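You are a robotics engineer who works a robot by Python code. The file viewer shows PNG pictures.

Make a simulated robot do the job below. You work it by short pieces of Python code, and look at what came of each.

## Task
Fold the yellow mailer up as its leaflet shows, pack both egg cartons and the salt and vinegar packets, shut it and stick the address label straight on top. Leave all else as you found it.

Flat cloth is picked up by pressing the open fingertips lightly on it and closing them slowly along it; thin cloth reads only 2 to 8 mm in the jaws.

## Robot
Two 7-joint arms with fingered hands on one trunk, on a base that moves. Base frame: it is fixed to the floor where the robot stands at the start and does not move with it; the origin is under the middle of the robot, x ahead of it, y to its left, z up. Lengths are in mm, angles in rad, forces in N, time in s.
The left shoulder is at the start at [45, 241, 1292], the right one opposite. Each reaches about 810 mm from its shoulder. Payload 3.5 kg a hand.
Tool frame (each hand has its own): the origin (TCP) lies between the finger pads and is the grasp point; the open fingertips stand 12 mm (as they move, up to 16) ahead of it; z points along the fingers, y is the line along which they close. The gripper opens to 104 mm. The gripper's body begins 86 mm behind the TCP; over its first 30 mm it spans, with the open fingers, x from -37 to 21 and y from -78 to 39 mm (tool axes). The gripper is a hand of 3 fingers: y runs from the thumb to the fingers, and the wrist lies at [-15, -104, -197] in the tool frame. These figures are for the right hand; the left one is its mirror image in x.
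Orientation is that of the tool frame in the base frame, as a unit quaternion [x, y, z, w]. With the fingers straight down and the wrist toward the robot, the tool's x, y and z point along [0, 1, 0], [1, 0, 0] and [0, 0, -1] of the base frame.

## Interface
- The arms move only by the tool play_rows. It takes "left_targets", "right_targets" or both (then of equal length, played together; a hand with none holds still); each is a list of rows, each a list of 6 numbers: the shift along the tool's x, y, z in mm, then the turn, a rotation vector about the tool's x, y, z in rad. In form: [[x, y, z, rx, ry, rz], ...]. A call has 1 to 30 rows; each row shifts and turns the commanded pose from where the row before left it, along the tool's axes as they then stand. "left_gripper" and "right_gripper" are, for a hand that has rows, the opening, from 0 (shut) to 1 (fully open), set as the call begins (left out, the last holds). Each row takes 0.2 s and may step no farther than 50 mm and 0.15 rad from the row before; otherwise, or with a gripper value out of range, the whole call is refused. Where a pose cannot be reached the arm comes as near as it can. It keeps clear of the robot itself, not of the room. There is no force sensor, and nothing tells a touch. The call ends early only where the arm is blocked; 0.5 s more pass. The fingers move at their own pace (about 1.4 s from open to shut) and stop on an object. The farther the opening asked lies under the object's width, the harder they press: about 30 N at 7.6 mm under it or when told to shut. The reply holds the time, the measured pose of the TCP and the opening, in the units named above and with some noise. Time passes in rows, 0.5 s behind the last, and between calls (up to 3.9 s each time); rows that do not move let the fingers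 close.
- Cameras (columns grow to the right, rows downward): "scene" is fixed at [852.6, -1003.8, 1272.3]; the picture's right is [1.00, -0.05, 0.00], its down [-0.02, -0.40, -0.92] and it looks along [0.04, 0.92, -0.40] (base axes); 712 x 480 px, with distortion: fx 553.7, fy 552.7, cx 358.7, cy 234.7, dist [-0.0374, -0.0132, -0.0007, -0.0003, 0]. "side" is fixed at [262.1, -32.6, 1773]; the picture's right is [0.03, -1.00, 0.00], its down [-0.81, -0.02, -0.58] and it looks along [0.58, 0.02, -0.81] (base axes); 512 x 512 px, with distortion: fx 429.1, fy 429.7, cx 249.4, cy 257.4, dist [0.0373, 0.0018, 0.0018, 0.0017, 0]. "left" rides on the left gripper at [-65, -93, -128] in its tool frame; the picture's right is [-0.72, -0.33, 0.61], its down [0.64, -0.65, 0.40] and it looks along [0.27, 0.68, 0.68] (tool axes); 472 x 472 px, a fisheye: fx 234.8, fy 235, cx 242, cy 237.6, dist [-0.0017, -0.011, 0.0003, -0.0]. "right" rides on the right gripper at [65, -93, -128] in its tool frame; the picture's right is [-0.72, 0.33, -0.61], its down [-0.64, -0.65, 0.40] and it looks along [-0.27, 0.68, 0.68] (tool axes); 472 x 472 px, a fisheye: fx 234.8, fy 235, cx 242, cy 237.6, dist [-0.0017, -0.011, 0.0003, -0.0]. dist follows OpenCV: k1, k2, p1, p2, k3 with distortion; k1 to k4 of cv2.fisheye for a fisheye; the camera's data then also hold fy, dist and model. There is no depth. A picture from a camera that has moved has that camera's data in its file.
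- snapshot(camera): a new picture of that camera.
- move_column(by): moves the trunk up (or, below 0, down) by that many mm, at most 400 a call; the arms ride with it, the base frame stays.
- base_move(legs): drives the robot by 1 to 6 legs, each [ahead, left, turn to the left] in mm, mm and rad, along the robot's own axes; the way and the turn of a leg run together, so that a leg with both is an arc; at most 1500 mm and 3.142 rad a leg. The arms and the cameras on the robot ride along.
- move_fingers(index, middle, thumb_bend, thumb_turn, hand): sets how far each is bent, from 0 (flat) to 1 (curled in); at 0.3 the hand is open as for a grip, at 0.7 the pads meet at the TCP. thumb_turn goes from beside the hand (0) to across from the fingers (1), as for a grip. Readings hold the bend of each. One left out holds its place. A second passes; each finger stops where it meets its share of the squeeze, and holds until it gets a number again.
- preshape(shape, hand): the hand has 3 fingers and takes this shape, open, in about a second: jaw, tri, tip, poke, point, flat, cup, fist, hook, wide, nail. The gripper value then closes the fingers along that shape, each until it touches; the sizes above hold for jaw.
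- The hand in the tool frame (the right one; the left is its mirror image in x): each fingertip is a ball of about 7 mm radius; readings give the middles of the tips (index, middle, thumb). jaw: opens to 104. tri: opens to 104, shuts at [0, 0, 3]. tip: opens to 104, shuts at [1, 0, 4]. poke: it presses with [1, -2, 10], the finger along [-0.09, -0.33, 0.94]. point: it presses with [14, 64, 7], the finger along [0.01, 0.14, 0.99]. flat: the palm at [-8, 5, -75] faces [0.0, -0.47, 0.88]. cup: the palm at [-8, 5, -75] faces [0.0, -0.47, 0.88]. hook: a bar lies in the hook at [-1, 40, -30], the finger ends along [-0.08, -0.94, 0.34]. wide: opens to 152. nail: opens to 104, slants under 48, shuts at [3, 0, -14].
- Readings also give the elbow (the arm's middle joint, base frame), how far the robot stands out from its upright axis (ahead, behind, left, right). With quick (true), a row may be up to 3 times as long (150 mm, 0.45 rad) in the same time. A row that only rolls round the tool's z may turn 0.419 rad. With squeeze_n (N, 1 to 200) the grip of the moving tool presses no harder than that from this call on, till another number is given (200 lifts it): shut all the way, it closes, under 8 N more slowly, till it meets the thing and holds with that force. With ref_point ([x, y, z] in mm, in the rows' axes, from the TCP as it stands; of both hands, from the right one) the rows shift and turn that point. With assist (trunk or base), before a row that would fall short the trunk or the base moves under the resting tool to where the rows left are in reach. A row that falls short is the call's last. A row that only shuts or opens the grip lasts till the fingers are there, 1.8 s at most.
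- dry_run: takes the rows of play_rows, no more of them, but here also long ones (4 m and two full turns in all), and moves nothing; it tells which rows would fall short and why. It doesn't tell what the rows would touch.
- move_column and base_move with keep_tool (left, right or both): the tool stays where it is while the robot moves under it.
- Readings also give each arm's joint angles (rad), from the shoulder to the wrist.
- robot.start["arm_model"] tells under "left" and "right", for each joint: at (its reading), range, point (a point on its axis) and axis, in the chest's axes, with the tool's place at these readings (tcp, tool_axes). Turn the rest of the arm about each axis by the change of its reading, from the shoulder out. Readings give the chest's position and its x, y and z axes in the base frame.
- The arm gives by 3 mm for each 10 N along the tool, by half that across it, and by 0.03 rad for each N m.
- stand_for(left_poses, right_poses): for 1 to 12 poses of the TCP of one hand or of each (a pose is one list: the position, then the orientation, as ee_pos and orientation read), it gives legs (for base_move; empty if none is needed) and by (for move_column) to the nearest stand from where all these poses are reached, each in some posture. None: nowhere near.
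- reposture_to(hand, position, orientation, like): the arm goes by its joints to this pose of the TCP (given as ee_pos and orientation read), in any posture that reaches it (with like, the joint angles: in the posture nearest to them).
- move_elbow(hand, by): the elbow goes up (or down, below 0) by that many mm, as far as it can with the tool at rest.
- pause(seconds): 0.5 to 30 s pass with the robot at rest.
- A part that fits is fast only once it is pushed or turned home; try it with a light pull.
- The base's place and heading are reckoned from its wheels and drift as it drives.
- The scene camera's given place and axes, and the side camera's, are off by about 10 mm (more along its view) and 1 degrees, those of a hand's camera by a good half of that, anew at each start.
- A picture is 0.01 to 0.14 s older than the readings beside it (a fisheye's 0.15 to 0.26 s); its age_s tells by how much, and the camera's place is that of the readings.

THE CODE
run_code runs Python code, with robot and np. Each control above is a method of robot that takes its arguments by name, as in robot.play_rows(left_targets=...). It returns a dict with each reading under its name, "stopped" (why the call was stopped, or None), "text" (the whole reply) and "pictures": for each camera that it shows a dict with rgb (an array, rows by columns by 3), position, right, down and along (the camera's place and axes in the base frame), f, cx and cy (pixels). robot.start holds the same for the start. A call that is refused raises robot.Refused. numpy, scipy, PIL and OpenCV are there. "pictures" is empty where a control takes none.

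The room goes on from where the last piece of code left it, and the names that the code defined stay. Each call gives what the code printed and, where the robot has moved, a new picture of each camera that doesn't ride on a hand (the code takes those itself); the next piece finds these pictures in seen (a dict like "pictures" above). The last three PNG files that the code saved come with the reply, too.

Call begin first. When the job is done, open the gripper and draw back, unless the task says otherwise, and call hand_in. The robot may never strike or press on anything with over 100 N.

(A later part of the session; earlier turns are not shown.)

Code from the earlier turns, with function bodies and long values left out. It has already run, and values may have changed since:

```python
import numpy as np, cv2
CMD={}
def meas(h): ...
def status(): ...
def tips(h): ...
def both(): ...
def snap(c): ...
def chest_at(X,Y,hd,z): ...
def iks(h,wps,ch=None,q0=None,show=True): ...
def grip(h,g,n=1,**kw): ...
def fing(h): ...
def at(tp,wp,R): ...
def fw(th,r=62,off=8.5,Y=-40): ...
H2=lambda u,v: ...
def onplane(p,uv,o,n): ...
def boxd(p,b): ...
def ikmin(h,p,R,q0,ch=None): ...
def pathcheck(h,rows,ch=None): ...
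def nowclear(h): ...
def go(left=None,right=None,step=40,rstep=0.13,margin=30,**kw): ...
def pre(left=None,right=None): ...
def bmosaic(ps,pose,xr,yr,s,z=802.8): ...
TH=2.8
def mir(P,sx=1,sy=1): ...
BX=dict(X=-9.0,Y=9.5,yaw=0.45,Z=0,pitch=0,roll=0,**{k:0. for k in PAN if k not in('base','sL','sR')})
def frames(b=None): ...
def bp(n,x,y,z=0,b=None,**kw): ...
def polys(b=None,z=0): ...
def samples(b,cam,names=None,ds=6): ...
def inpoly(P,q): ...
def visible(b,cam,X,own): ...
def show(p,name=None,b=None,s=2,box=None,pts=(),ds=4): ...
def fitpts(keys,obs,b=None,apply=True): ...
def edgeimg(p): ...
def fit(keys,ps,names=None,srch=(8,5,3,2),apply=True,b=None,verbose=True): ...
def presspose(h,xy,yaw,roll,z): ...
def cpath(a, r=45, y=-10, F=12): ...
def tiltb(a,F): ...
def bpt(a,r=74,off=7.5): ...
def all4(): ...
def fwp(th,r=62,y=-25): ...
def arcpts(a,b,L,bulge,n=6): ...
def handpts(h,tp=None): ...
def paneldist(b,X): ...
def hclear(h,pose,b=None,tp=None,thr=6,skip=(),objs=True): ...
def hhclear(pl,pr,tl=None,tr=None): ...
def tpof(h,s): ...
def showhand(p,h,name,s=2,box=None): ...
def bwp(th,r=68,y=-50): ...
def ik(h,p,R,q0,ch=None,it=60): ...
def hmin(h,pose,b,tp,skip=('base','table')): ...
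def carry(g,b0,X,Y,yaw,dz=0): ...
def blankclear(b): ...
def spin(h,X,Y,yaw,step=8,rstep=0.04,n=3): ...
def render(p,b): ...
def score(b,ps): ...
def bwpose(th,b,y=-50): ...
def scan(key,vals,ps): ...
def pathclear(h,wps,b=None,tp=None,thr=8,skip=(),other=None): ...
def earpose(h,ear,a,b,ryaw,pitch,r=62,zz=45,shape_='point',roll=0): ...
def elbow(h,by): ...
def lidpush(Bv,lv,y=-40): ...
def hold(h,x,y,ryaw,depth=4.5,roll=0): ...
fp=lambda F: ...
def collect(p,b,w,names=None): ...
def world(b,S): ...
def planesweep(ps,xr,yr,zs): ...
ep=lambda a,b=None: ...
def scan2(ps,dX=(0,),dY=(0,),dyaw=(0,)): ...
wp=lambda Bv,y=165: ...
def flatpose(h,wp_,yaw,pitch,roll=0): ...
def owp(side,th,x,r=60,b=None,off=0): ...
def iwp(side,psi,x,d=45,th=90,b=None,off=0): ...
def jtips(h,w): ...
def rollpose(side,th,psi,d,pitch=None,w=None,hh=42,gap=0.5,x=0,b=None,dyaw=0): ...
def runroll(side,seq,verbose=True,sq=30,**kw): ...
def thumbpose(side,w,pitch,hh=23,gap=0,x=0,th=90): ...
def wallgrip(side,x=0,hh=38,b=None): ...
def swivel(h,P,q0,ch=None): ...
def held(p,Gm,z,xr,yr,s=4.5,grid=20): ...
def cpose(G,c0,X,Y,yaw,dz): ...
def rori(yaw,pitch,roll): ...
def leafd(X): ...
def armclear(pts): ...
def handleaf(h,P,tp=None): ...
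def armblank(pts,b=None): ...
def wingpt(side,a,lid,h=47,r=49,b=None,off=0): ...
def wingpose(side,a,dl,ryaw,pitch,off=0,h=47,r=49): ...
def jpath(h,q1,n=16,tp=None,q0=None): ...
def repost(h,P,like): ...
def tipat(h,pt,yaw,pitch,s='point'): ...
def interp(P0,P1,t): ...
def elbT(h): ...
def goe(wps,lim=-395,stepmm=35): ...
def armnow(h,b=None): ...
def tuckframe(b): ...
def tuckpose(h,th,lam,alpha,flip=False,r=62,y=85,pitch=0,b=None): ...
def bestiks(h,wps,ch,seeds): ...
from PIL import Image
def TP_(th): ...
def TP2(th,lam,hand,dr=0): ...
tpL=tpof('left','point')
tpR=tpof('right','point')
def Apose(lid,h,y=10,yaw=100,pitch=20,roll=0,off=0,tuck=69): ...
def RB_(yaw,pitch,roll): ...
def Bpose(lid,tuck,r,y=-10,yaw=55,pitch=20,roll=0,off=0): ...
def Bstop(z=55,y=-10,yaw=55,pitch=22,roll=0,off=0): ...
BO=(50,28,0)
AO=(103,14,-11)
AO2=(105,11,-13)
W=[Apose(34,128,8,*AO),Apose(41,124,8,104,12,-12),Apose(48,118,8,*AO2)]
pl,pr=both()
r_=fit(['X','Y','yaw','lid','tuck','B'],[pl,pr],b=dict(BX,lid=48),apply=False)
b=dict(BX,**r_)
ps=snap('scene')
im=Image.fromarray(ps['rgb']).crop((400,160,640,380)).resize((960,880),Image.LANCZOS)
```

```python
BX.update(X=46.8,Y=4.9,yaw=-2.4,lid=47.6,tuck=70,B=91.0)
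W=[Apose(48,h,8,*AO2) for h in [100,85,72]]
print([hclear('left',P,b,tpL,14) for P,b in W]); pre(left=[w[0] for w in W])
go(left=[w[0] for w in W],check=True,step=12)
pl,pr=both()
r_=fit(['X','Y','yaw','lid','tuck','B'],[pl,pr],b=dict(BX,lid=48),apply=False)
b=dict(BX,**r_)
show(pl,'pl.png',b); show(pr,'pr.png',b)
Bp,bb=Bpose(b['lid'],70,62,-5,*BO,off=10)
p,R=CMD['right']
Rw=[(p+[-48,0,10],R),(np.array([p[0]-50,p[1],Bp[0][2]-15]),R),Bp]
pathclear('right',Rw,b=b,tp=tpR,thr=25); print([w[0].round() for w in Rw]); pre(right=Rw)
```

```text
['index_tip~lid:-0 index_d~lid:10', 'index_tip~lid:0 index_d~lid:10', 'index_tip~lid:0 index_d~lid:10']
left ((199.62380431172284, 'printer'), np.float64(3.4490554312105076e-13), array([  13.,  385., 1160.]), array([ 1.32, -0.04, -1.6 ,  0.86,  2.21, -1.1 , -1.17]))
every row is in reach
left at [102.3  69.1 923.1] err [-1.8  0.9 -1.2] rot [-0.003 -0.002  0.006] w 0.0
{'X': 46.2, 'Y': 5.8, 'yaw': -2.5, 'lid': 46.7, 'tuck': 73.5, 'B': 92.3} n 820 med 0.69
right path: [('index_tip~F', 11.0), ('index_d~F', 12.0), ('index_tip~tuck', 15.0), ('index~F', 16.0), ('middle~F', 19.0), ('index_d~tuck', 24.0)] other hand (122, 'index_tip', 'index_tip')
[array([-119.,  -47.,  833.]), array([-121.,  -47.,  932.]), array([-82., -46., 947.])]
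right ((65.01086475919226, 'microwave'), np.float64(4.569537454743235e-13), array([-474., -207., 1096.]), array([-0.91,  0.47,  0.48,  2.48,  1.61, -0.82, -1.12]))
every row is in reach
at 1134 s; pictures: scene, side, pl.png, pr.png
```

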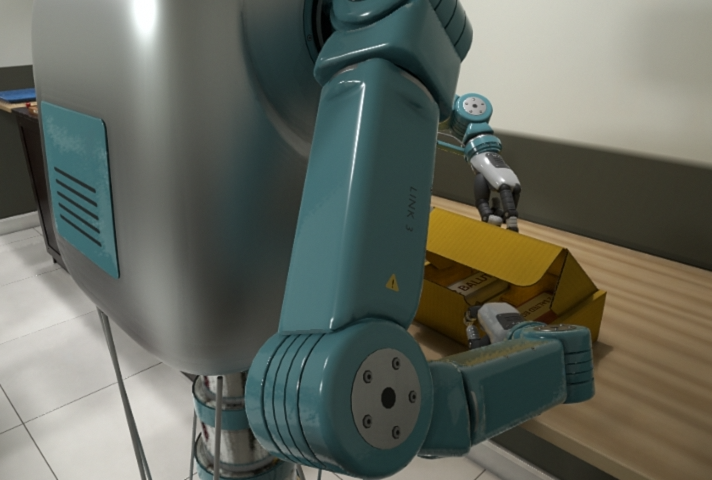

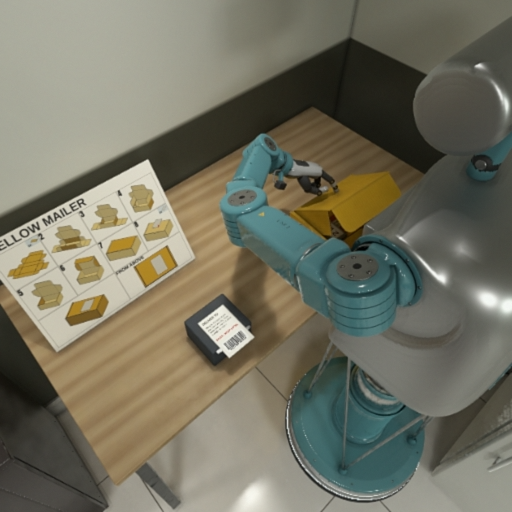

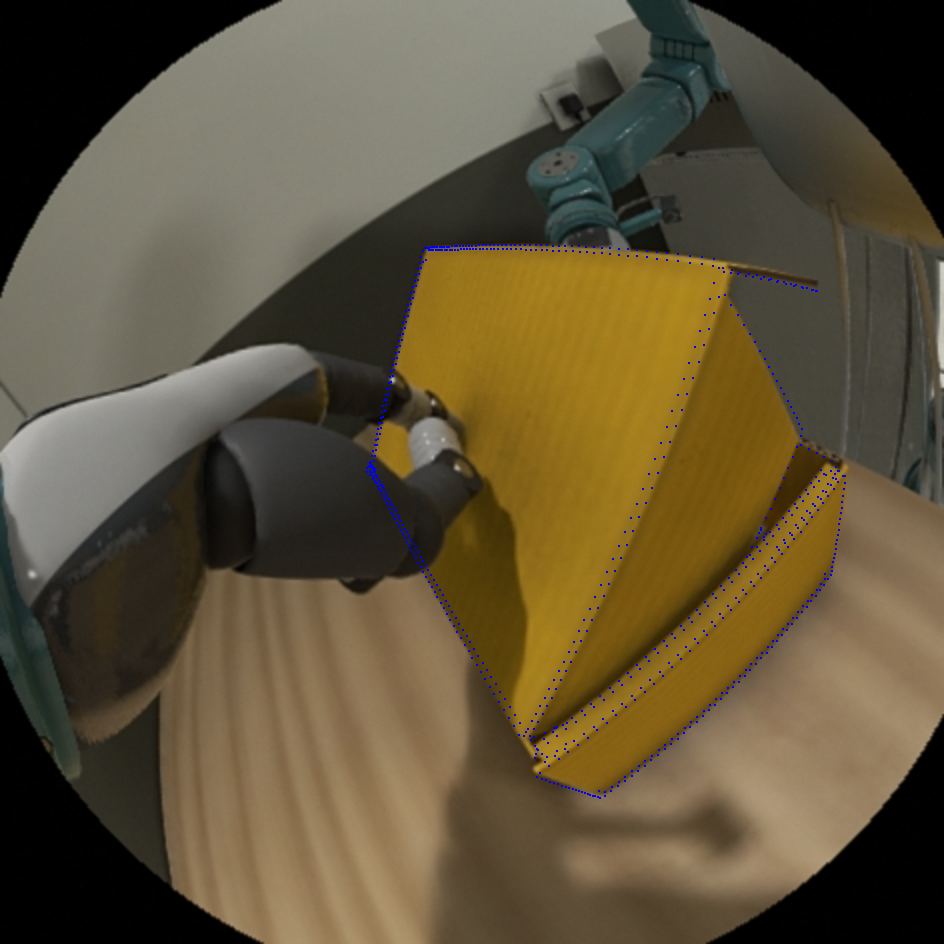

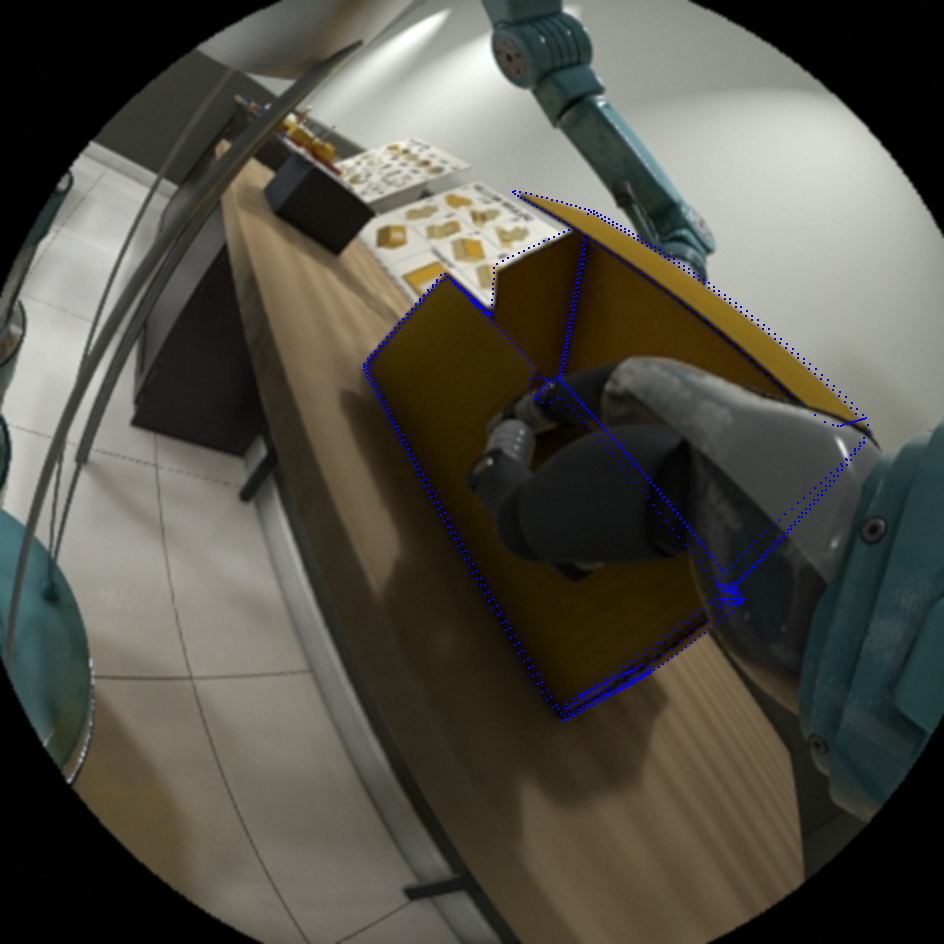

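```python
BX.update(X=46.6,Y=5.2,yaw=-2.4,lid=47.7,tuck=70,B=91.3)
BO2=(56,28,0)
Bp,bb=Bpose(47.7,70,63,-3,*BO2,off=9)
p,R=CMD['right']
Rw=[(p+[-45,0,10],R),(np.array([p[0]-42,p[1]-5,Bp[0][2]-22]),Bp[1]),(Bp[0]+[-10,0,2],Bp[1]),Bp]
pathclear('right',Rw,tp=tpR,thr=25)
go(right=Rw,check=True,step=25)
status()
pl,pr=both()
r_=fit(['X','Y','yaw','lid','tuck','B'],[pl,pr],apply=False)
b=dict(BX,**r_)
show(pl,'pl.png',b); show(pr,'pr.png',b)
```

```text
right path: [('index_tip~tuck', 9.0), ('index_tip~F', 11.0), ('index_d~F', 12.0), ('index~F', 15.0), ('index_d~tuck', 18.0), ('middle~F', 19.0), ('middle~tuck', 24.0)] other hand (123, 'index_tip', 'index_tip')
right at [-79.2 -46.8 942.5] err [ 0.4 -0.4  0.5] rot [-0.002 -0.001 -0.   ] w 0.1
t 1135.8 robot -316 184 0.2 chest [-290.  184. 1265.]
left [103.2  69.5 923.3] z [-0.27 -0.12 -0.96] y [-0.25 -0.95  0.19] w 96.0 elb [  11.  386. 1159.] q [1.302, -0.035, -1.583, 0.859, 2.189, -1.105, -1.175]
right [-79.2 -46.8 942.5] z [ 0.28  0.38 -0.88] y [0.52 0.71 0.47] w 0.1 elb [-454. -222. 1091.] q [-0.845, 0.538, 0.457, 2.414, 1.676, -0.887, -1.187]
{'X': 44.2, 'Y': 4.2, 'yaw': -2.6, 'lid': 48.2, 'tuck': 70.7, 'B': 91.3} n 1072 med 0.57
at 1137 s; pictures: scene, side, pl.png, pr.png
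```

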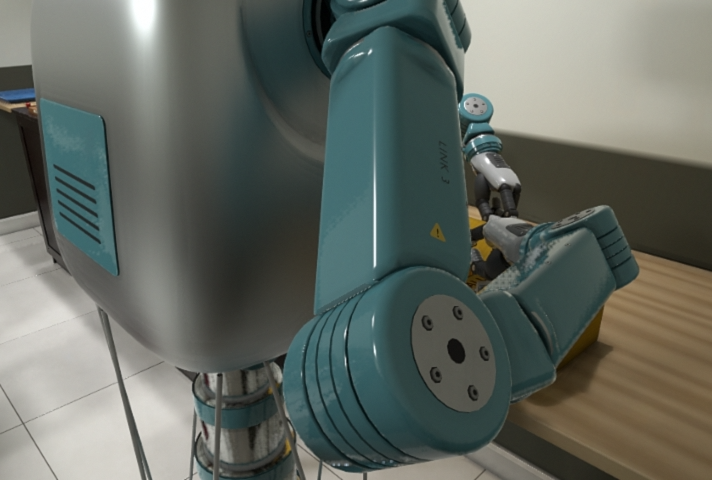

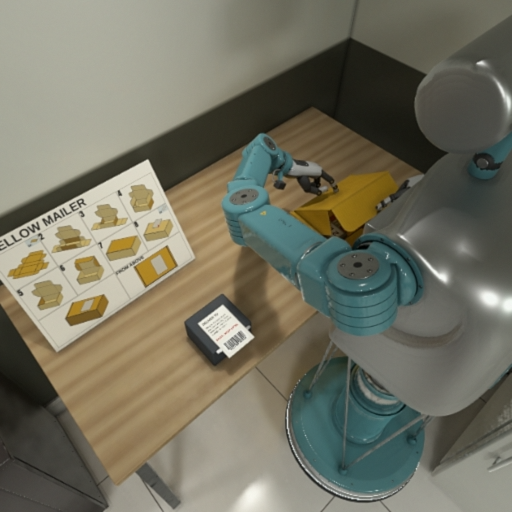

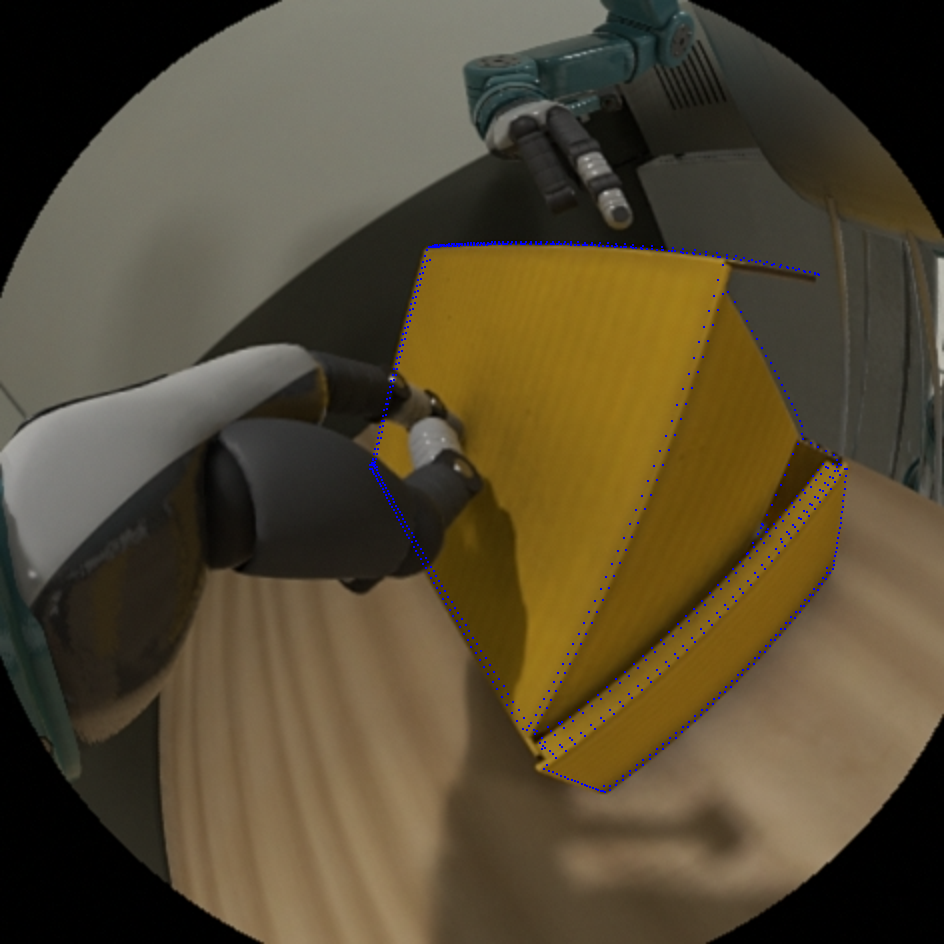

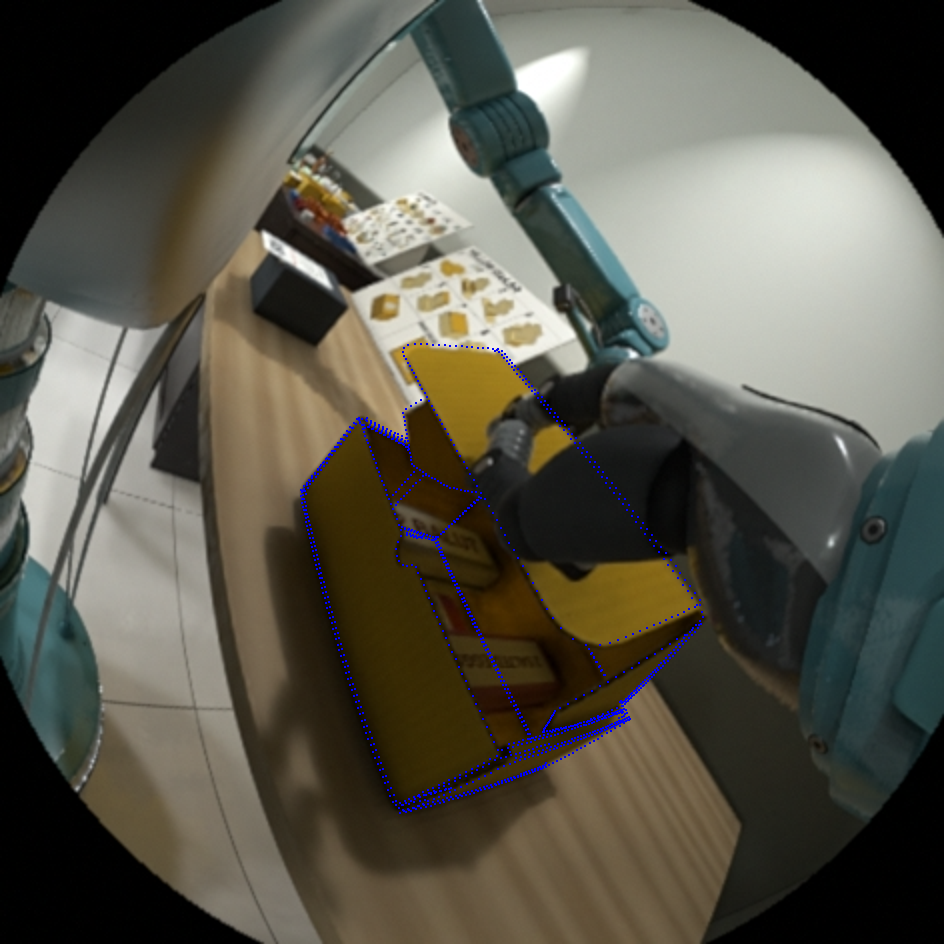

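```python
BX.update(X=45.5,Y=4.7,yaw=-2.5,lid=48,tuck=70,B=91.3)
W=[Bpose(48,t,63,-3,yw,28,0)[0] for t,yw in [(70,56),(78,55),(85,54),(92,53)]]
go(right=W,check=True,step=8)
pl,pr=both()
r_=fit(['X','Y','yaw','lid','tuck','B'],[pl,pr],b=dict(BX,tuck=88,lid=49),apply=False)
b=dict(BX,**r_)
def tipinfo(b):
    t=bp('tuck',395,0,-TH,b); f=(bp('F',-163,-30,0,b)+bp('F',-163,30,0,b))/2; hg=bp('B',163,0,0,b)
    print('tuck tip outer',t.round(1),'front rim inner',f.round(1),'hinge',hg.round(1),'radius tip %.1f rim %.1f'%(np.linalg.norm(t-hg),np.linalg.norm(f-hg)))
tipinfo(b)
show(pl,'pl.png',b); show(pr,'pr.png',b)
```

```text
right at [-66.5 -46.1 913.2] err [-0.   0.   0.4] rot [ 0.002 -0.005 -0.002] w 0.1
{'X': 45.0, 'Y': 4.2, 'yaw': -2.1, 'lid': 48.8, 'tuck': 93.3, 'B': 91.0} n 976 med 0.58
tuck tip outer [-43.1   7.4 924.7] front rim inner [-36.2   7.2 885.4] hinge [121.1   1.4 885.4] radius tip 169.0 rim 157.4
at 1139 s; pictures: scene, side, pl.png, pr.png
```

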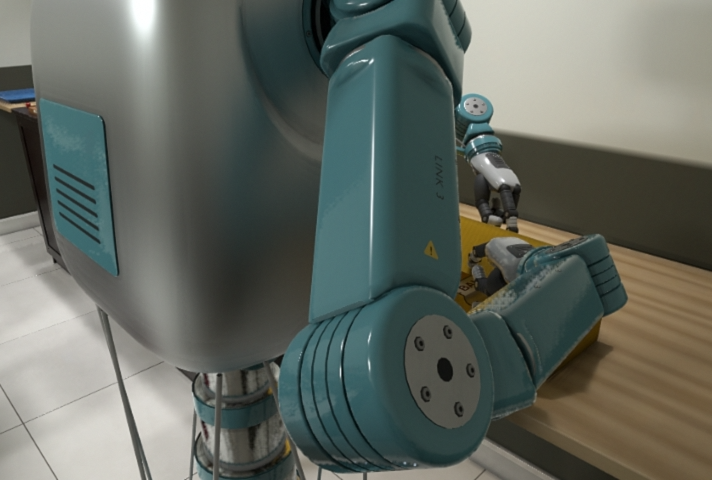

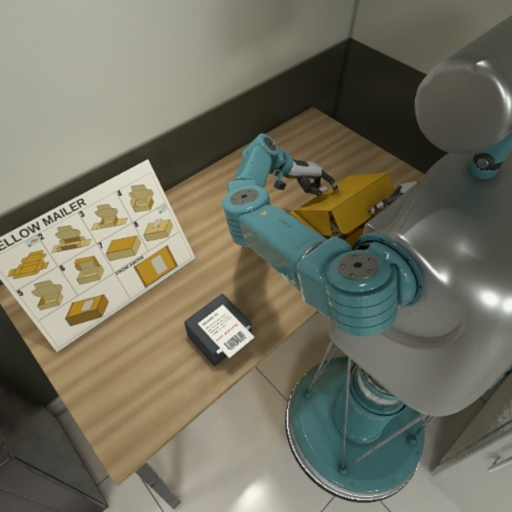

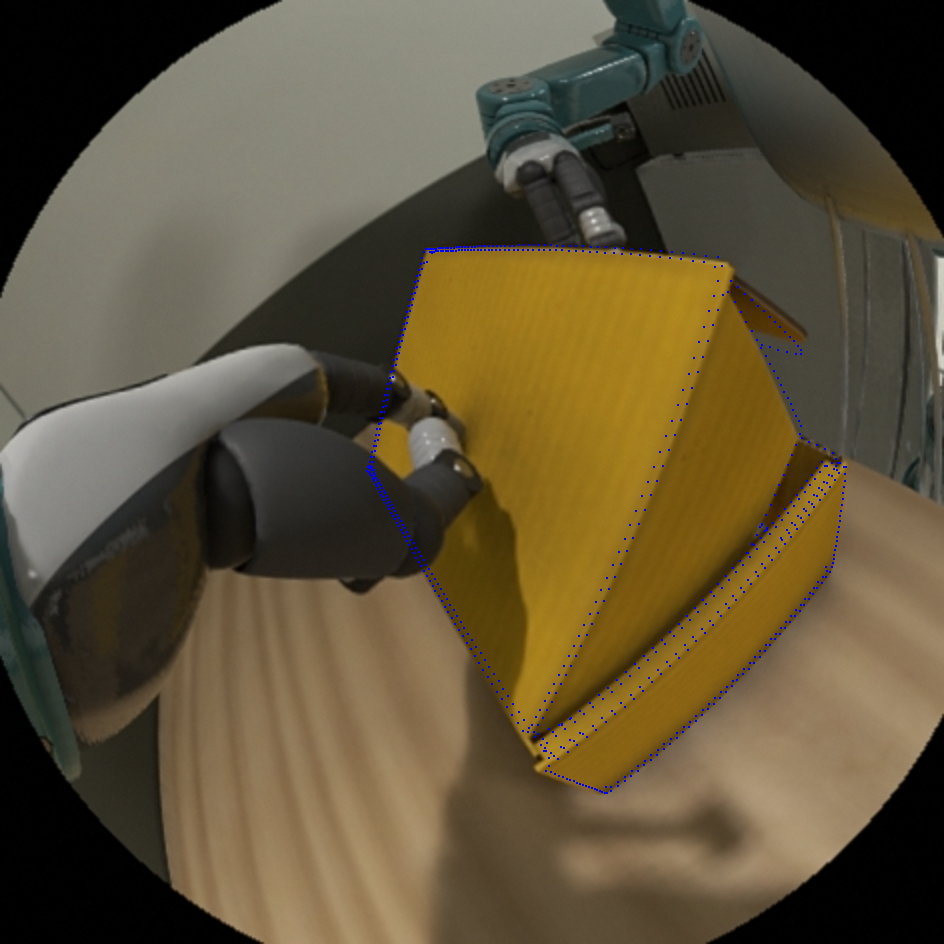

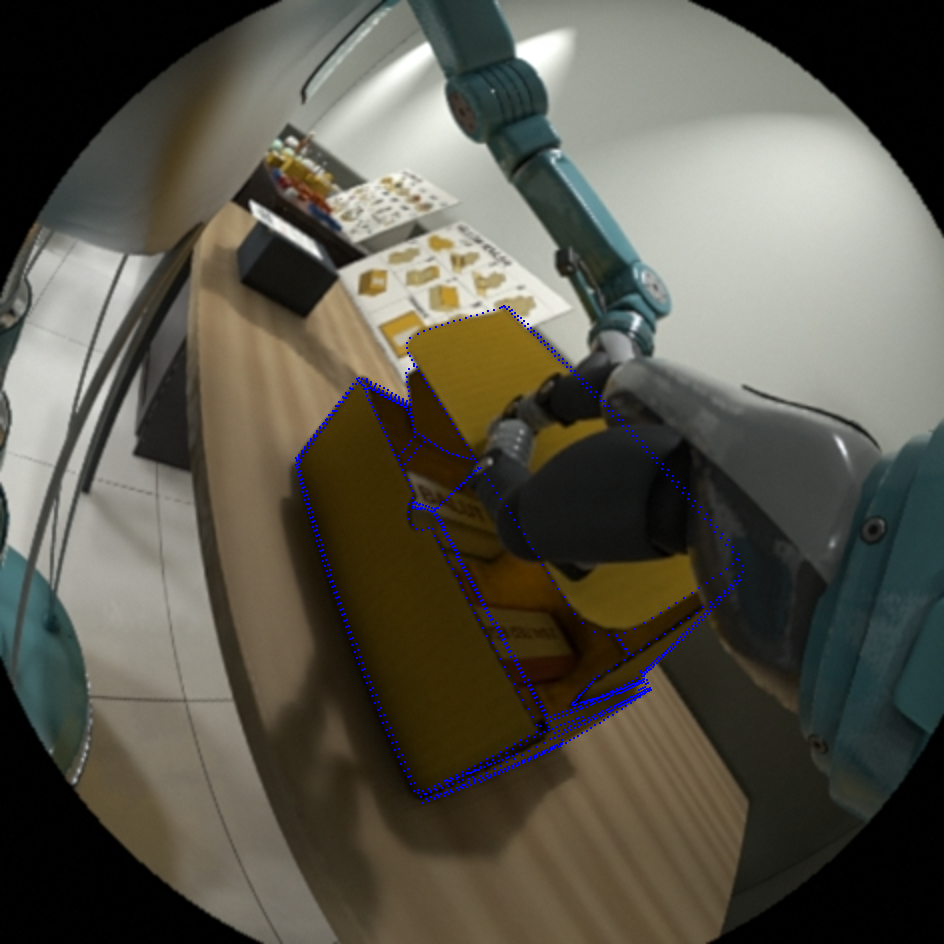

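```python
BX.update(X=45.3,Y=4.5,yaw=-2.3,B=91.1)
PLn=[(49,99),(51,104),(54,107),(56,107)]
A_ref=Apose(48,72,8,*AO2)[0]; dA=CMD['left'][0]-A_ref[0]; print(dA)
WA=[(Apose(l,72,8,*AO2)[0][0]+dA,A_ref[1]) for l,t in PLn]
WB=[Bpose(l,t,r,-3,yw,28,0) for (l,t),r,yw in zip(PLn,[62,61,59,57],[52,50,48,48])]
print(hclear('right',WB[-1][0],WB[-1][1],tpR,16))
go(left=WA,right=[w[0] for w in WB],check=True,step=8)
pl,pr=both()
r_=fit(['X','Y','yaw','lid','tuck','B'],[pl,pr],b=dict(BX,tuck=104,lid=56),apply=False)
b=dict(BX,**r_); tipinfo(b)
show(pl,'pl.png',b); show(pr,'pr.png',b)
Image.fromarray(pr['rgb']).crop((130,130,400,420)).resize((945,1015),Image.LANCZOS).point(lambda v:min(255,int(255*(v/255)**0.6))).save('c0.png')
```

```text
[1.85  0.291 0.088]
index_tip~tuck:-0 index_d~tuck:5 index~tuck:11
left at [ 96.9  69.9 915.8] err [-0.2  1.4 -1.2] rot [-0.004  0.002 -0.003] w 96.2
right at [-61.7 -44.6 887. ] err [-0.7  0.1 -0.3] rot [-0.003 -0.004  0.001] w 0.0
{'X': 45.1, 'Y': 5.2, 'yaw': -2.6, 'lid': 55.5, 'tuck': 108.4, 'B': 91.2} n 940 med 0.62
tuck tip outer [-28.3   8.5 896.4] front rim inner [-36.1   8.9 885.4] hinge [120.9   1.8 885.4] radius tip 149.7 rim 157.1
at 1142 s; pictures: scene, side, pl.png, pr.png, c0.png
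```

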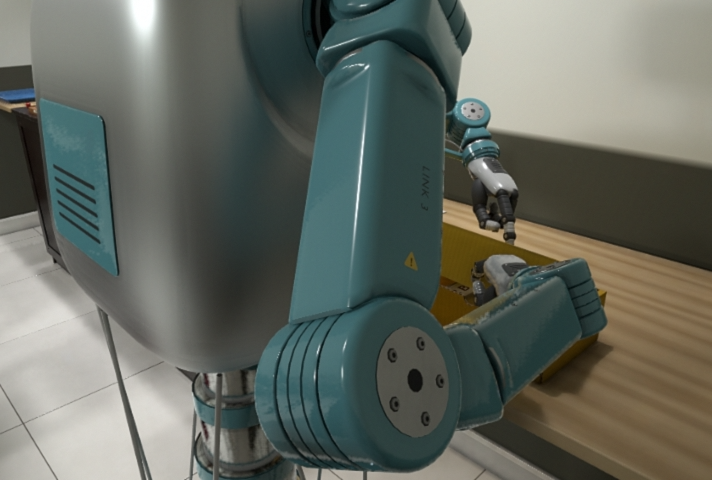

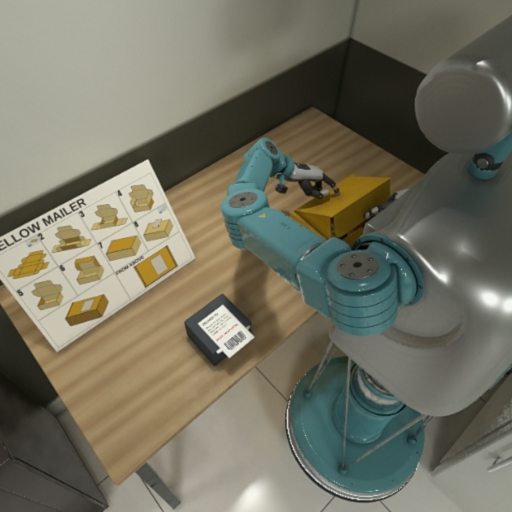

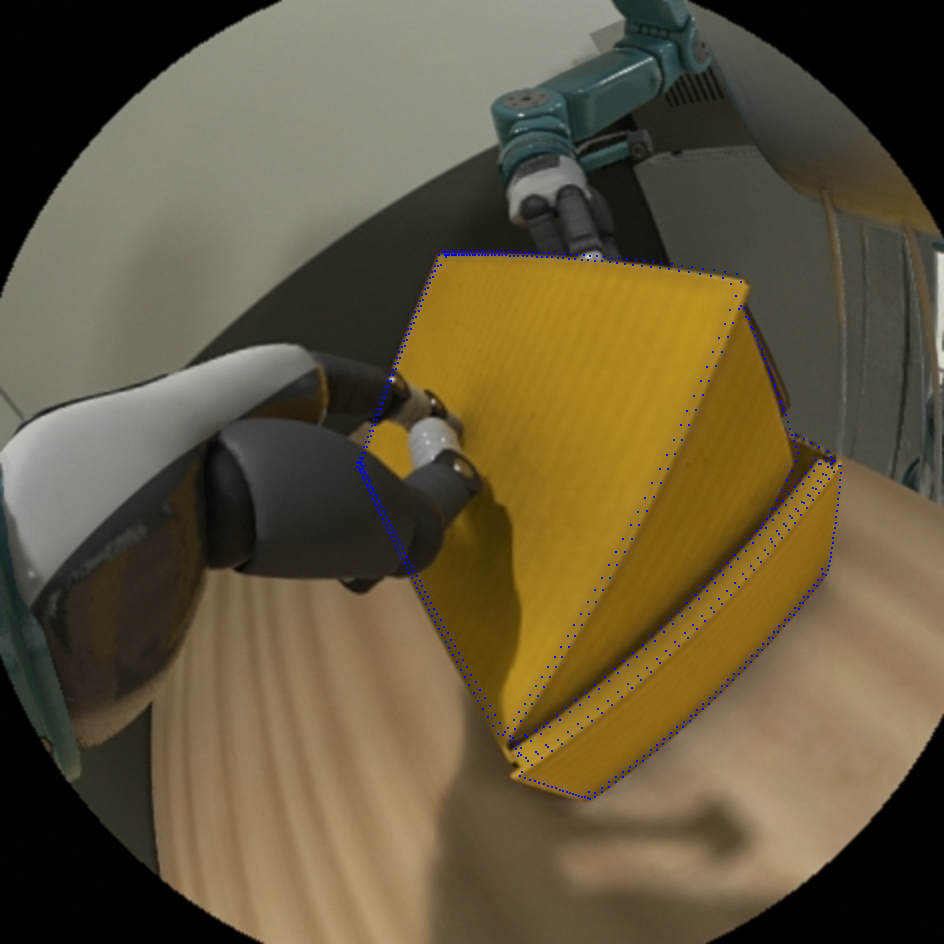

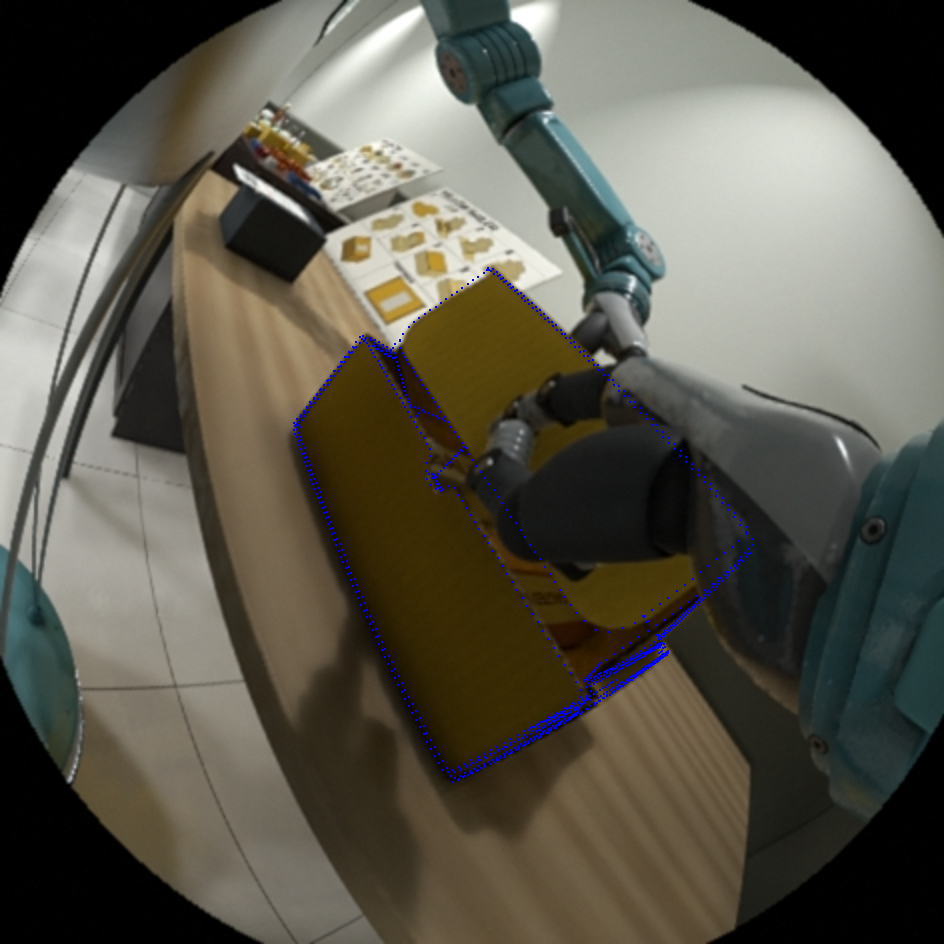

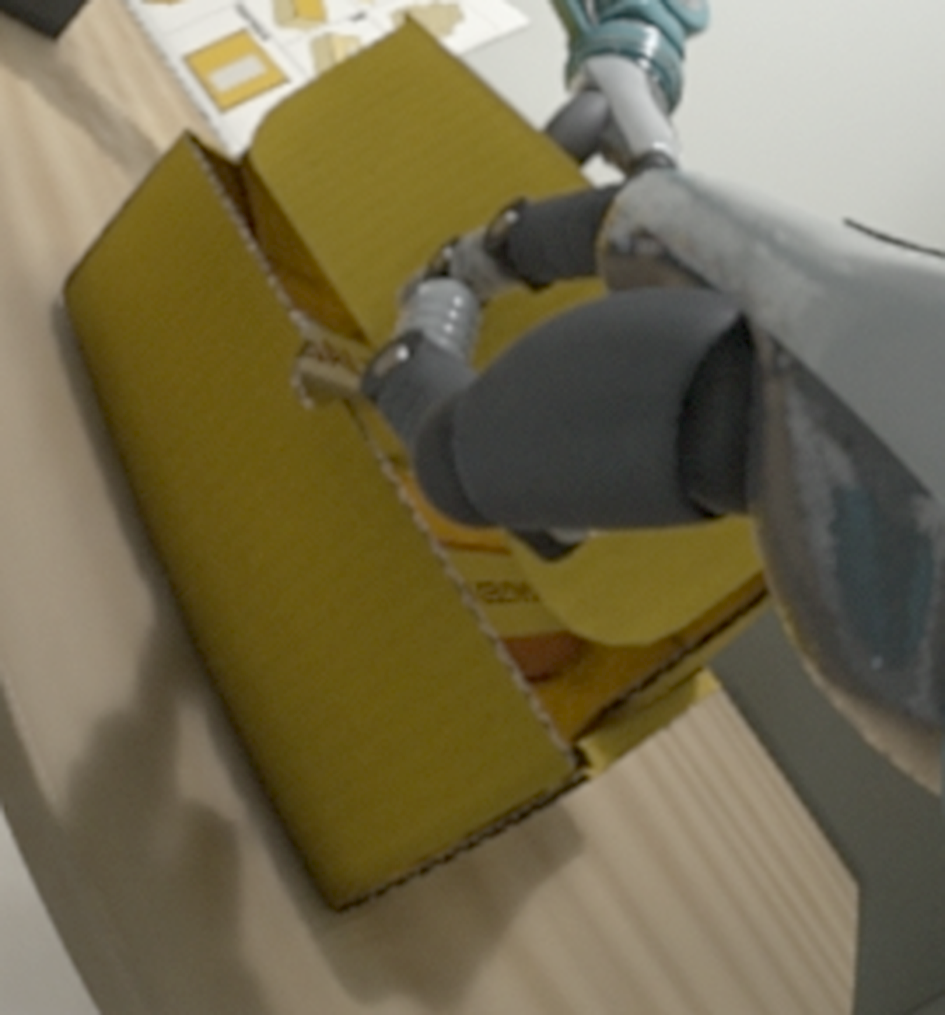

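```python
def AB(l,t,r):
    return (Apose(l,72,8,*AO2)[0][0]+dA,A_ref[1]),Bpose(l,t,r,-3,48,28,0)[0]
S=[AB(59,107,55),AB(62.5,107,52)]
go(left=[s[0] for s in S],right=[s[1] for s in S],check=True,step=8)
e=meas('left')[0]-CMD['left'][0]
if e[2]<1.5:
    S=[AB(65,106.5,48),AB(67.5,106,44)]
    go(left=[s[0] for s in S],right=[s[1] for s in S],check=True,step=8)
    e=meas('left')[0]-CMD['left'][0]
    if e[2]<2.0:
        p,R=CMD['right']
        go(right=[(p+[-14,-4,2],R)],step=10)
pl,pr=both()
r_=fit(['X','Y','yaw','lid','tuck','B','F'],[pl,pr],b=dict(BX,tuck=102,lid=67),apply=False)
b=dict(BX,**r_); tipinfo(b)
show(pl,'pl.png',b); show(pr,'pr.png',b)
Image.fromarray(pr['rgb']).crop((130,130,400,420)).resize((945,1015),Image.LANCZOS).point(lambda v:min(255,int(255*(v/255)**0.6))).save('c0.png')
```

```text
left at [ 91.1  70.  909.5] err [-1.1  1.3 -0.9] rot [-0.007  0.     0.002] w 0.1
right at [-64.1 -45.3 873.1] err [-1.3 -0.7 -1.6] rot [-0.005  0.001  0.001] w 96.0
left at [ 88.8  69.9 905. ] err [-0.2  1.1  0.1] rot [-0.008  0.003  0.002] w 95.9
right at [-63.6 -44.5 869. ] err [ 0.4  0.2 -0.2] rot [-0.005  0.001  0.001] w 96.0
right at [-77.6 -49.3 871. ] err [ 0.4 -0.7 -0.2] rot [-0.005  0.001  0.001] w 0.0
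{'X': 46.3, 'Y': 3.7, 'yaw': -2.7, 'lid': 64.1, 'tuck': 107.5, 'B': 92.1, 'F': 87.7} n 837 med 0.69
tuck tip outer [-29.4   7.3 871.5] front rim inner [-34.6   7.5 885.4] hinge [120.7   0.2 885.3] radius tip 150.9 rim 155.5
at 1146 s; pictures: scene, side, pl.png, pr.png, c0.png
```

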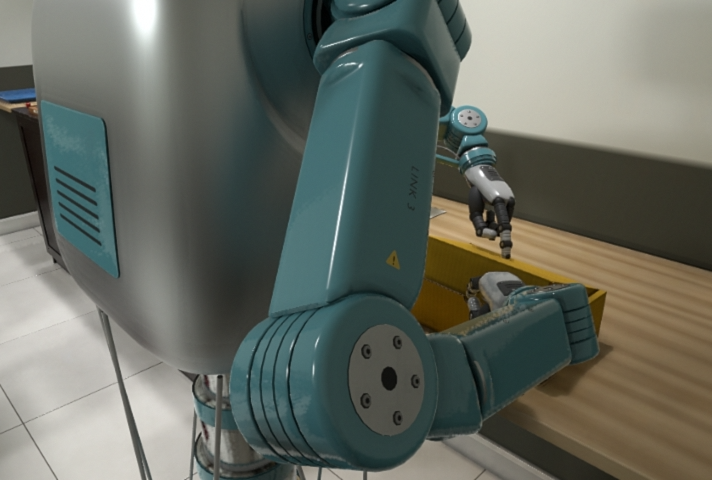

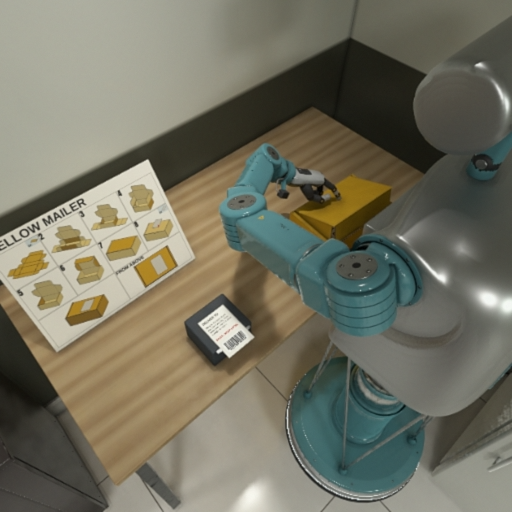

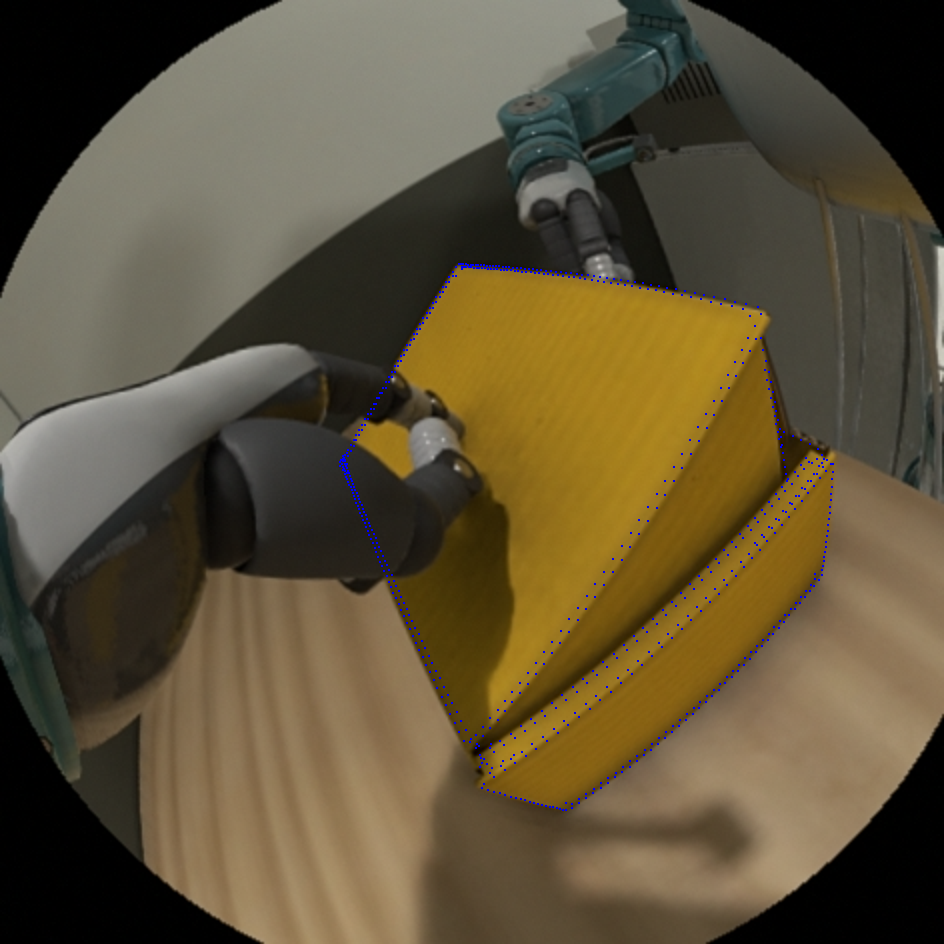

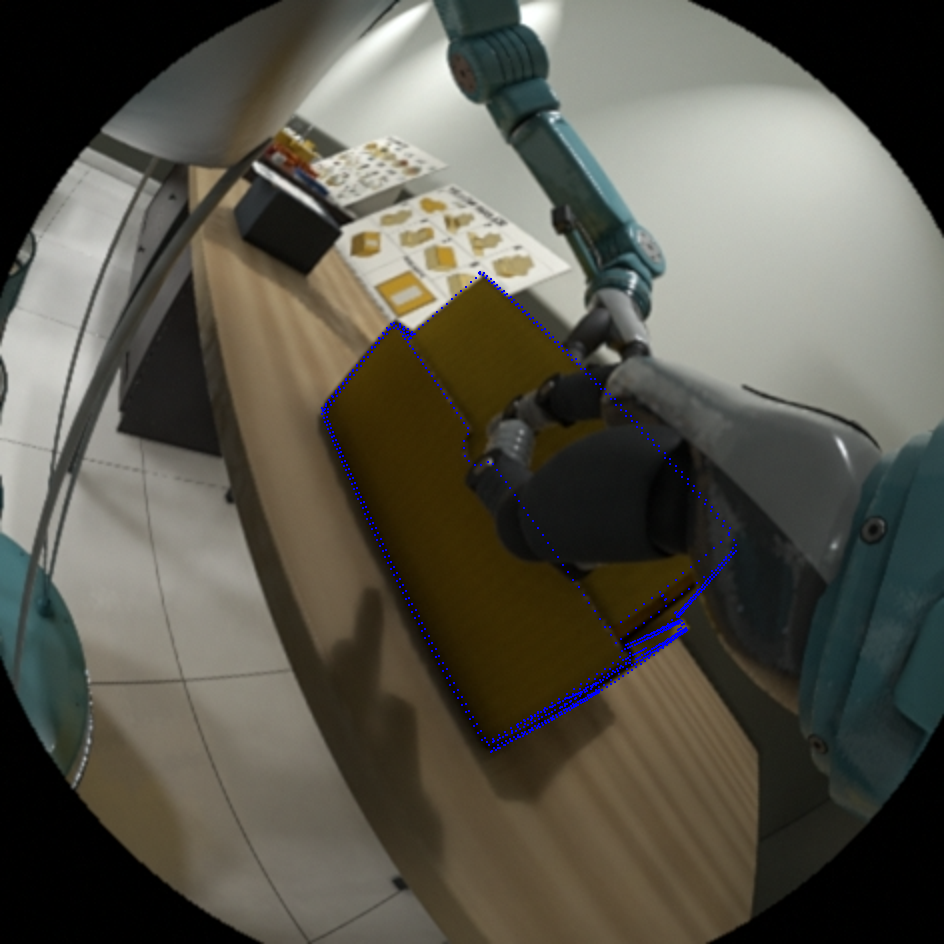

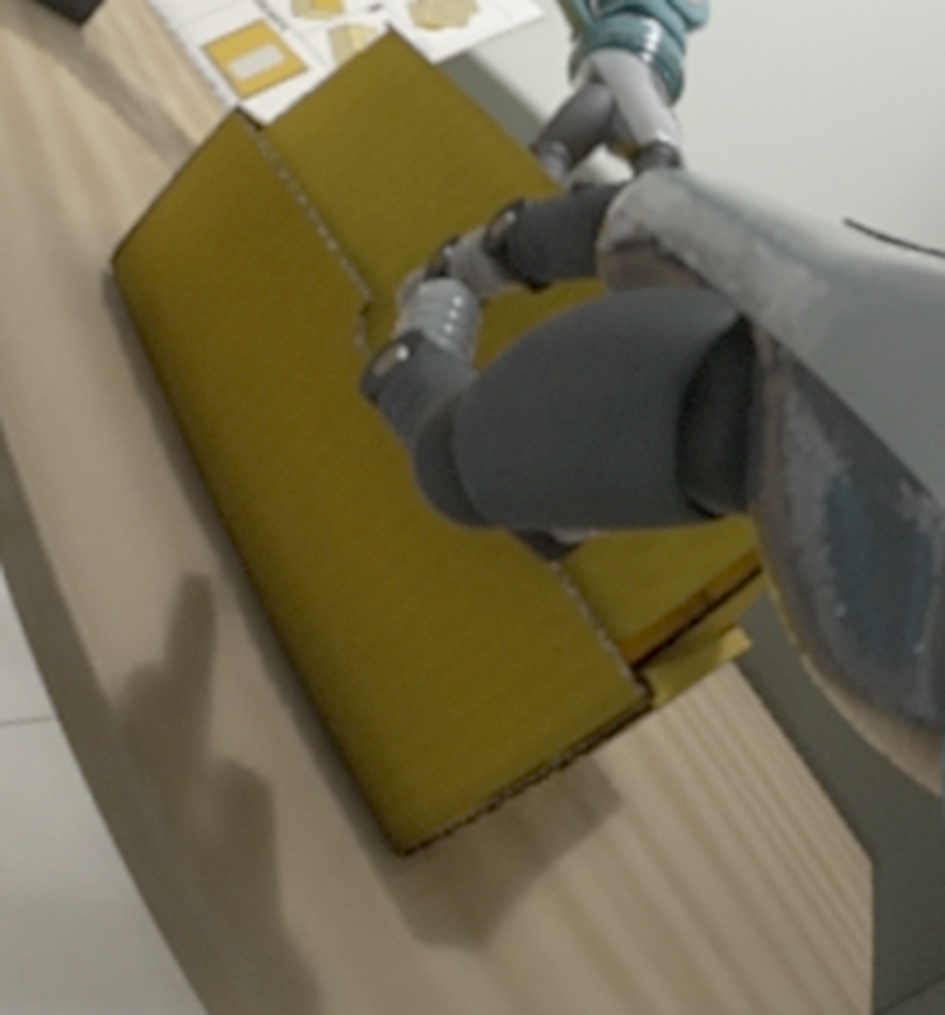

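```python
p,R=CMD['right']
go(right=[(p+[-18,-12,5],R)],check=True,step=20)
for l in [71,75,79,83,86,89]:
    P=(Apose(l,72,8,*AO2)[0][0]+dA*[0.5,1,1],A_ref[1])
    go(left=[P],step=8,quiet=True)
    e=meas('left')[0]-P[0]
    print(l,e.round(1),tips('left')[0].round(1))
    if e[2]>3.0: print('halt'); break
pl,pr=both()
r_=fit(['X','Y','yaw','lid','B','F'],[pl,pr],b=dict(BX,tuck=92,lid=l-3),apply=False)
b=dict(BX,tuck=92,**r_)
show(pl,'pl.png',b); show(pr,'pr.png',b)
Image.fromarray(pr['rgb']).crop((130,130,400,420)).resize((945,1015),Image.LANCZOS).point(lambda v:min(255,int(255*(v/255)**0.6))).save('c0.png')
```

```text
right at [-95.3 -61.7 876.6] err [ 0.7 -1.1  0.4] rot [-0.005  0.001  0.001] w 0.0
71 [-0.3  1.2  0.5] [ 58.3  14.7 916.7]
75 [-0.7  0.8 -0.9] [ 55.8  14.4 910.6]
79 [-0.6  1.4 -0.2] [ 54.6  14.9 906.5]
83 [-1.1  2.2  0.1] [ 51.6  15.3 901.9]
86 [-1.3  1.5 -1.3] [ 51.1  15.9 896.9]
89 [-1.2  1.9 -0.8] [ 49.5  16.1 892.5]
{'X': 45.1, 'Y': 4.6, 'yaw': -2.8, 'lid': 86.6, 'B': 93.3, 'F': 86.8} n 1012 med 0.67
at 1151 s; pictures: scene, side, pl.png, pr.png, c0.png
```

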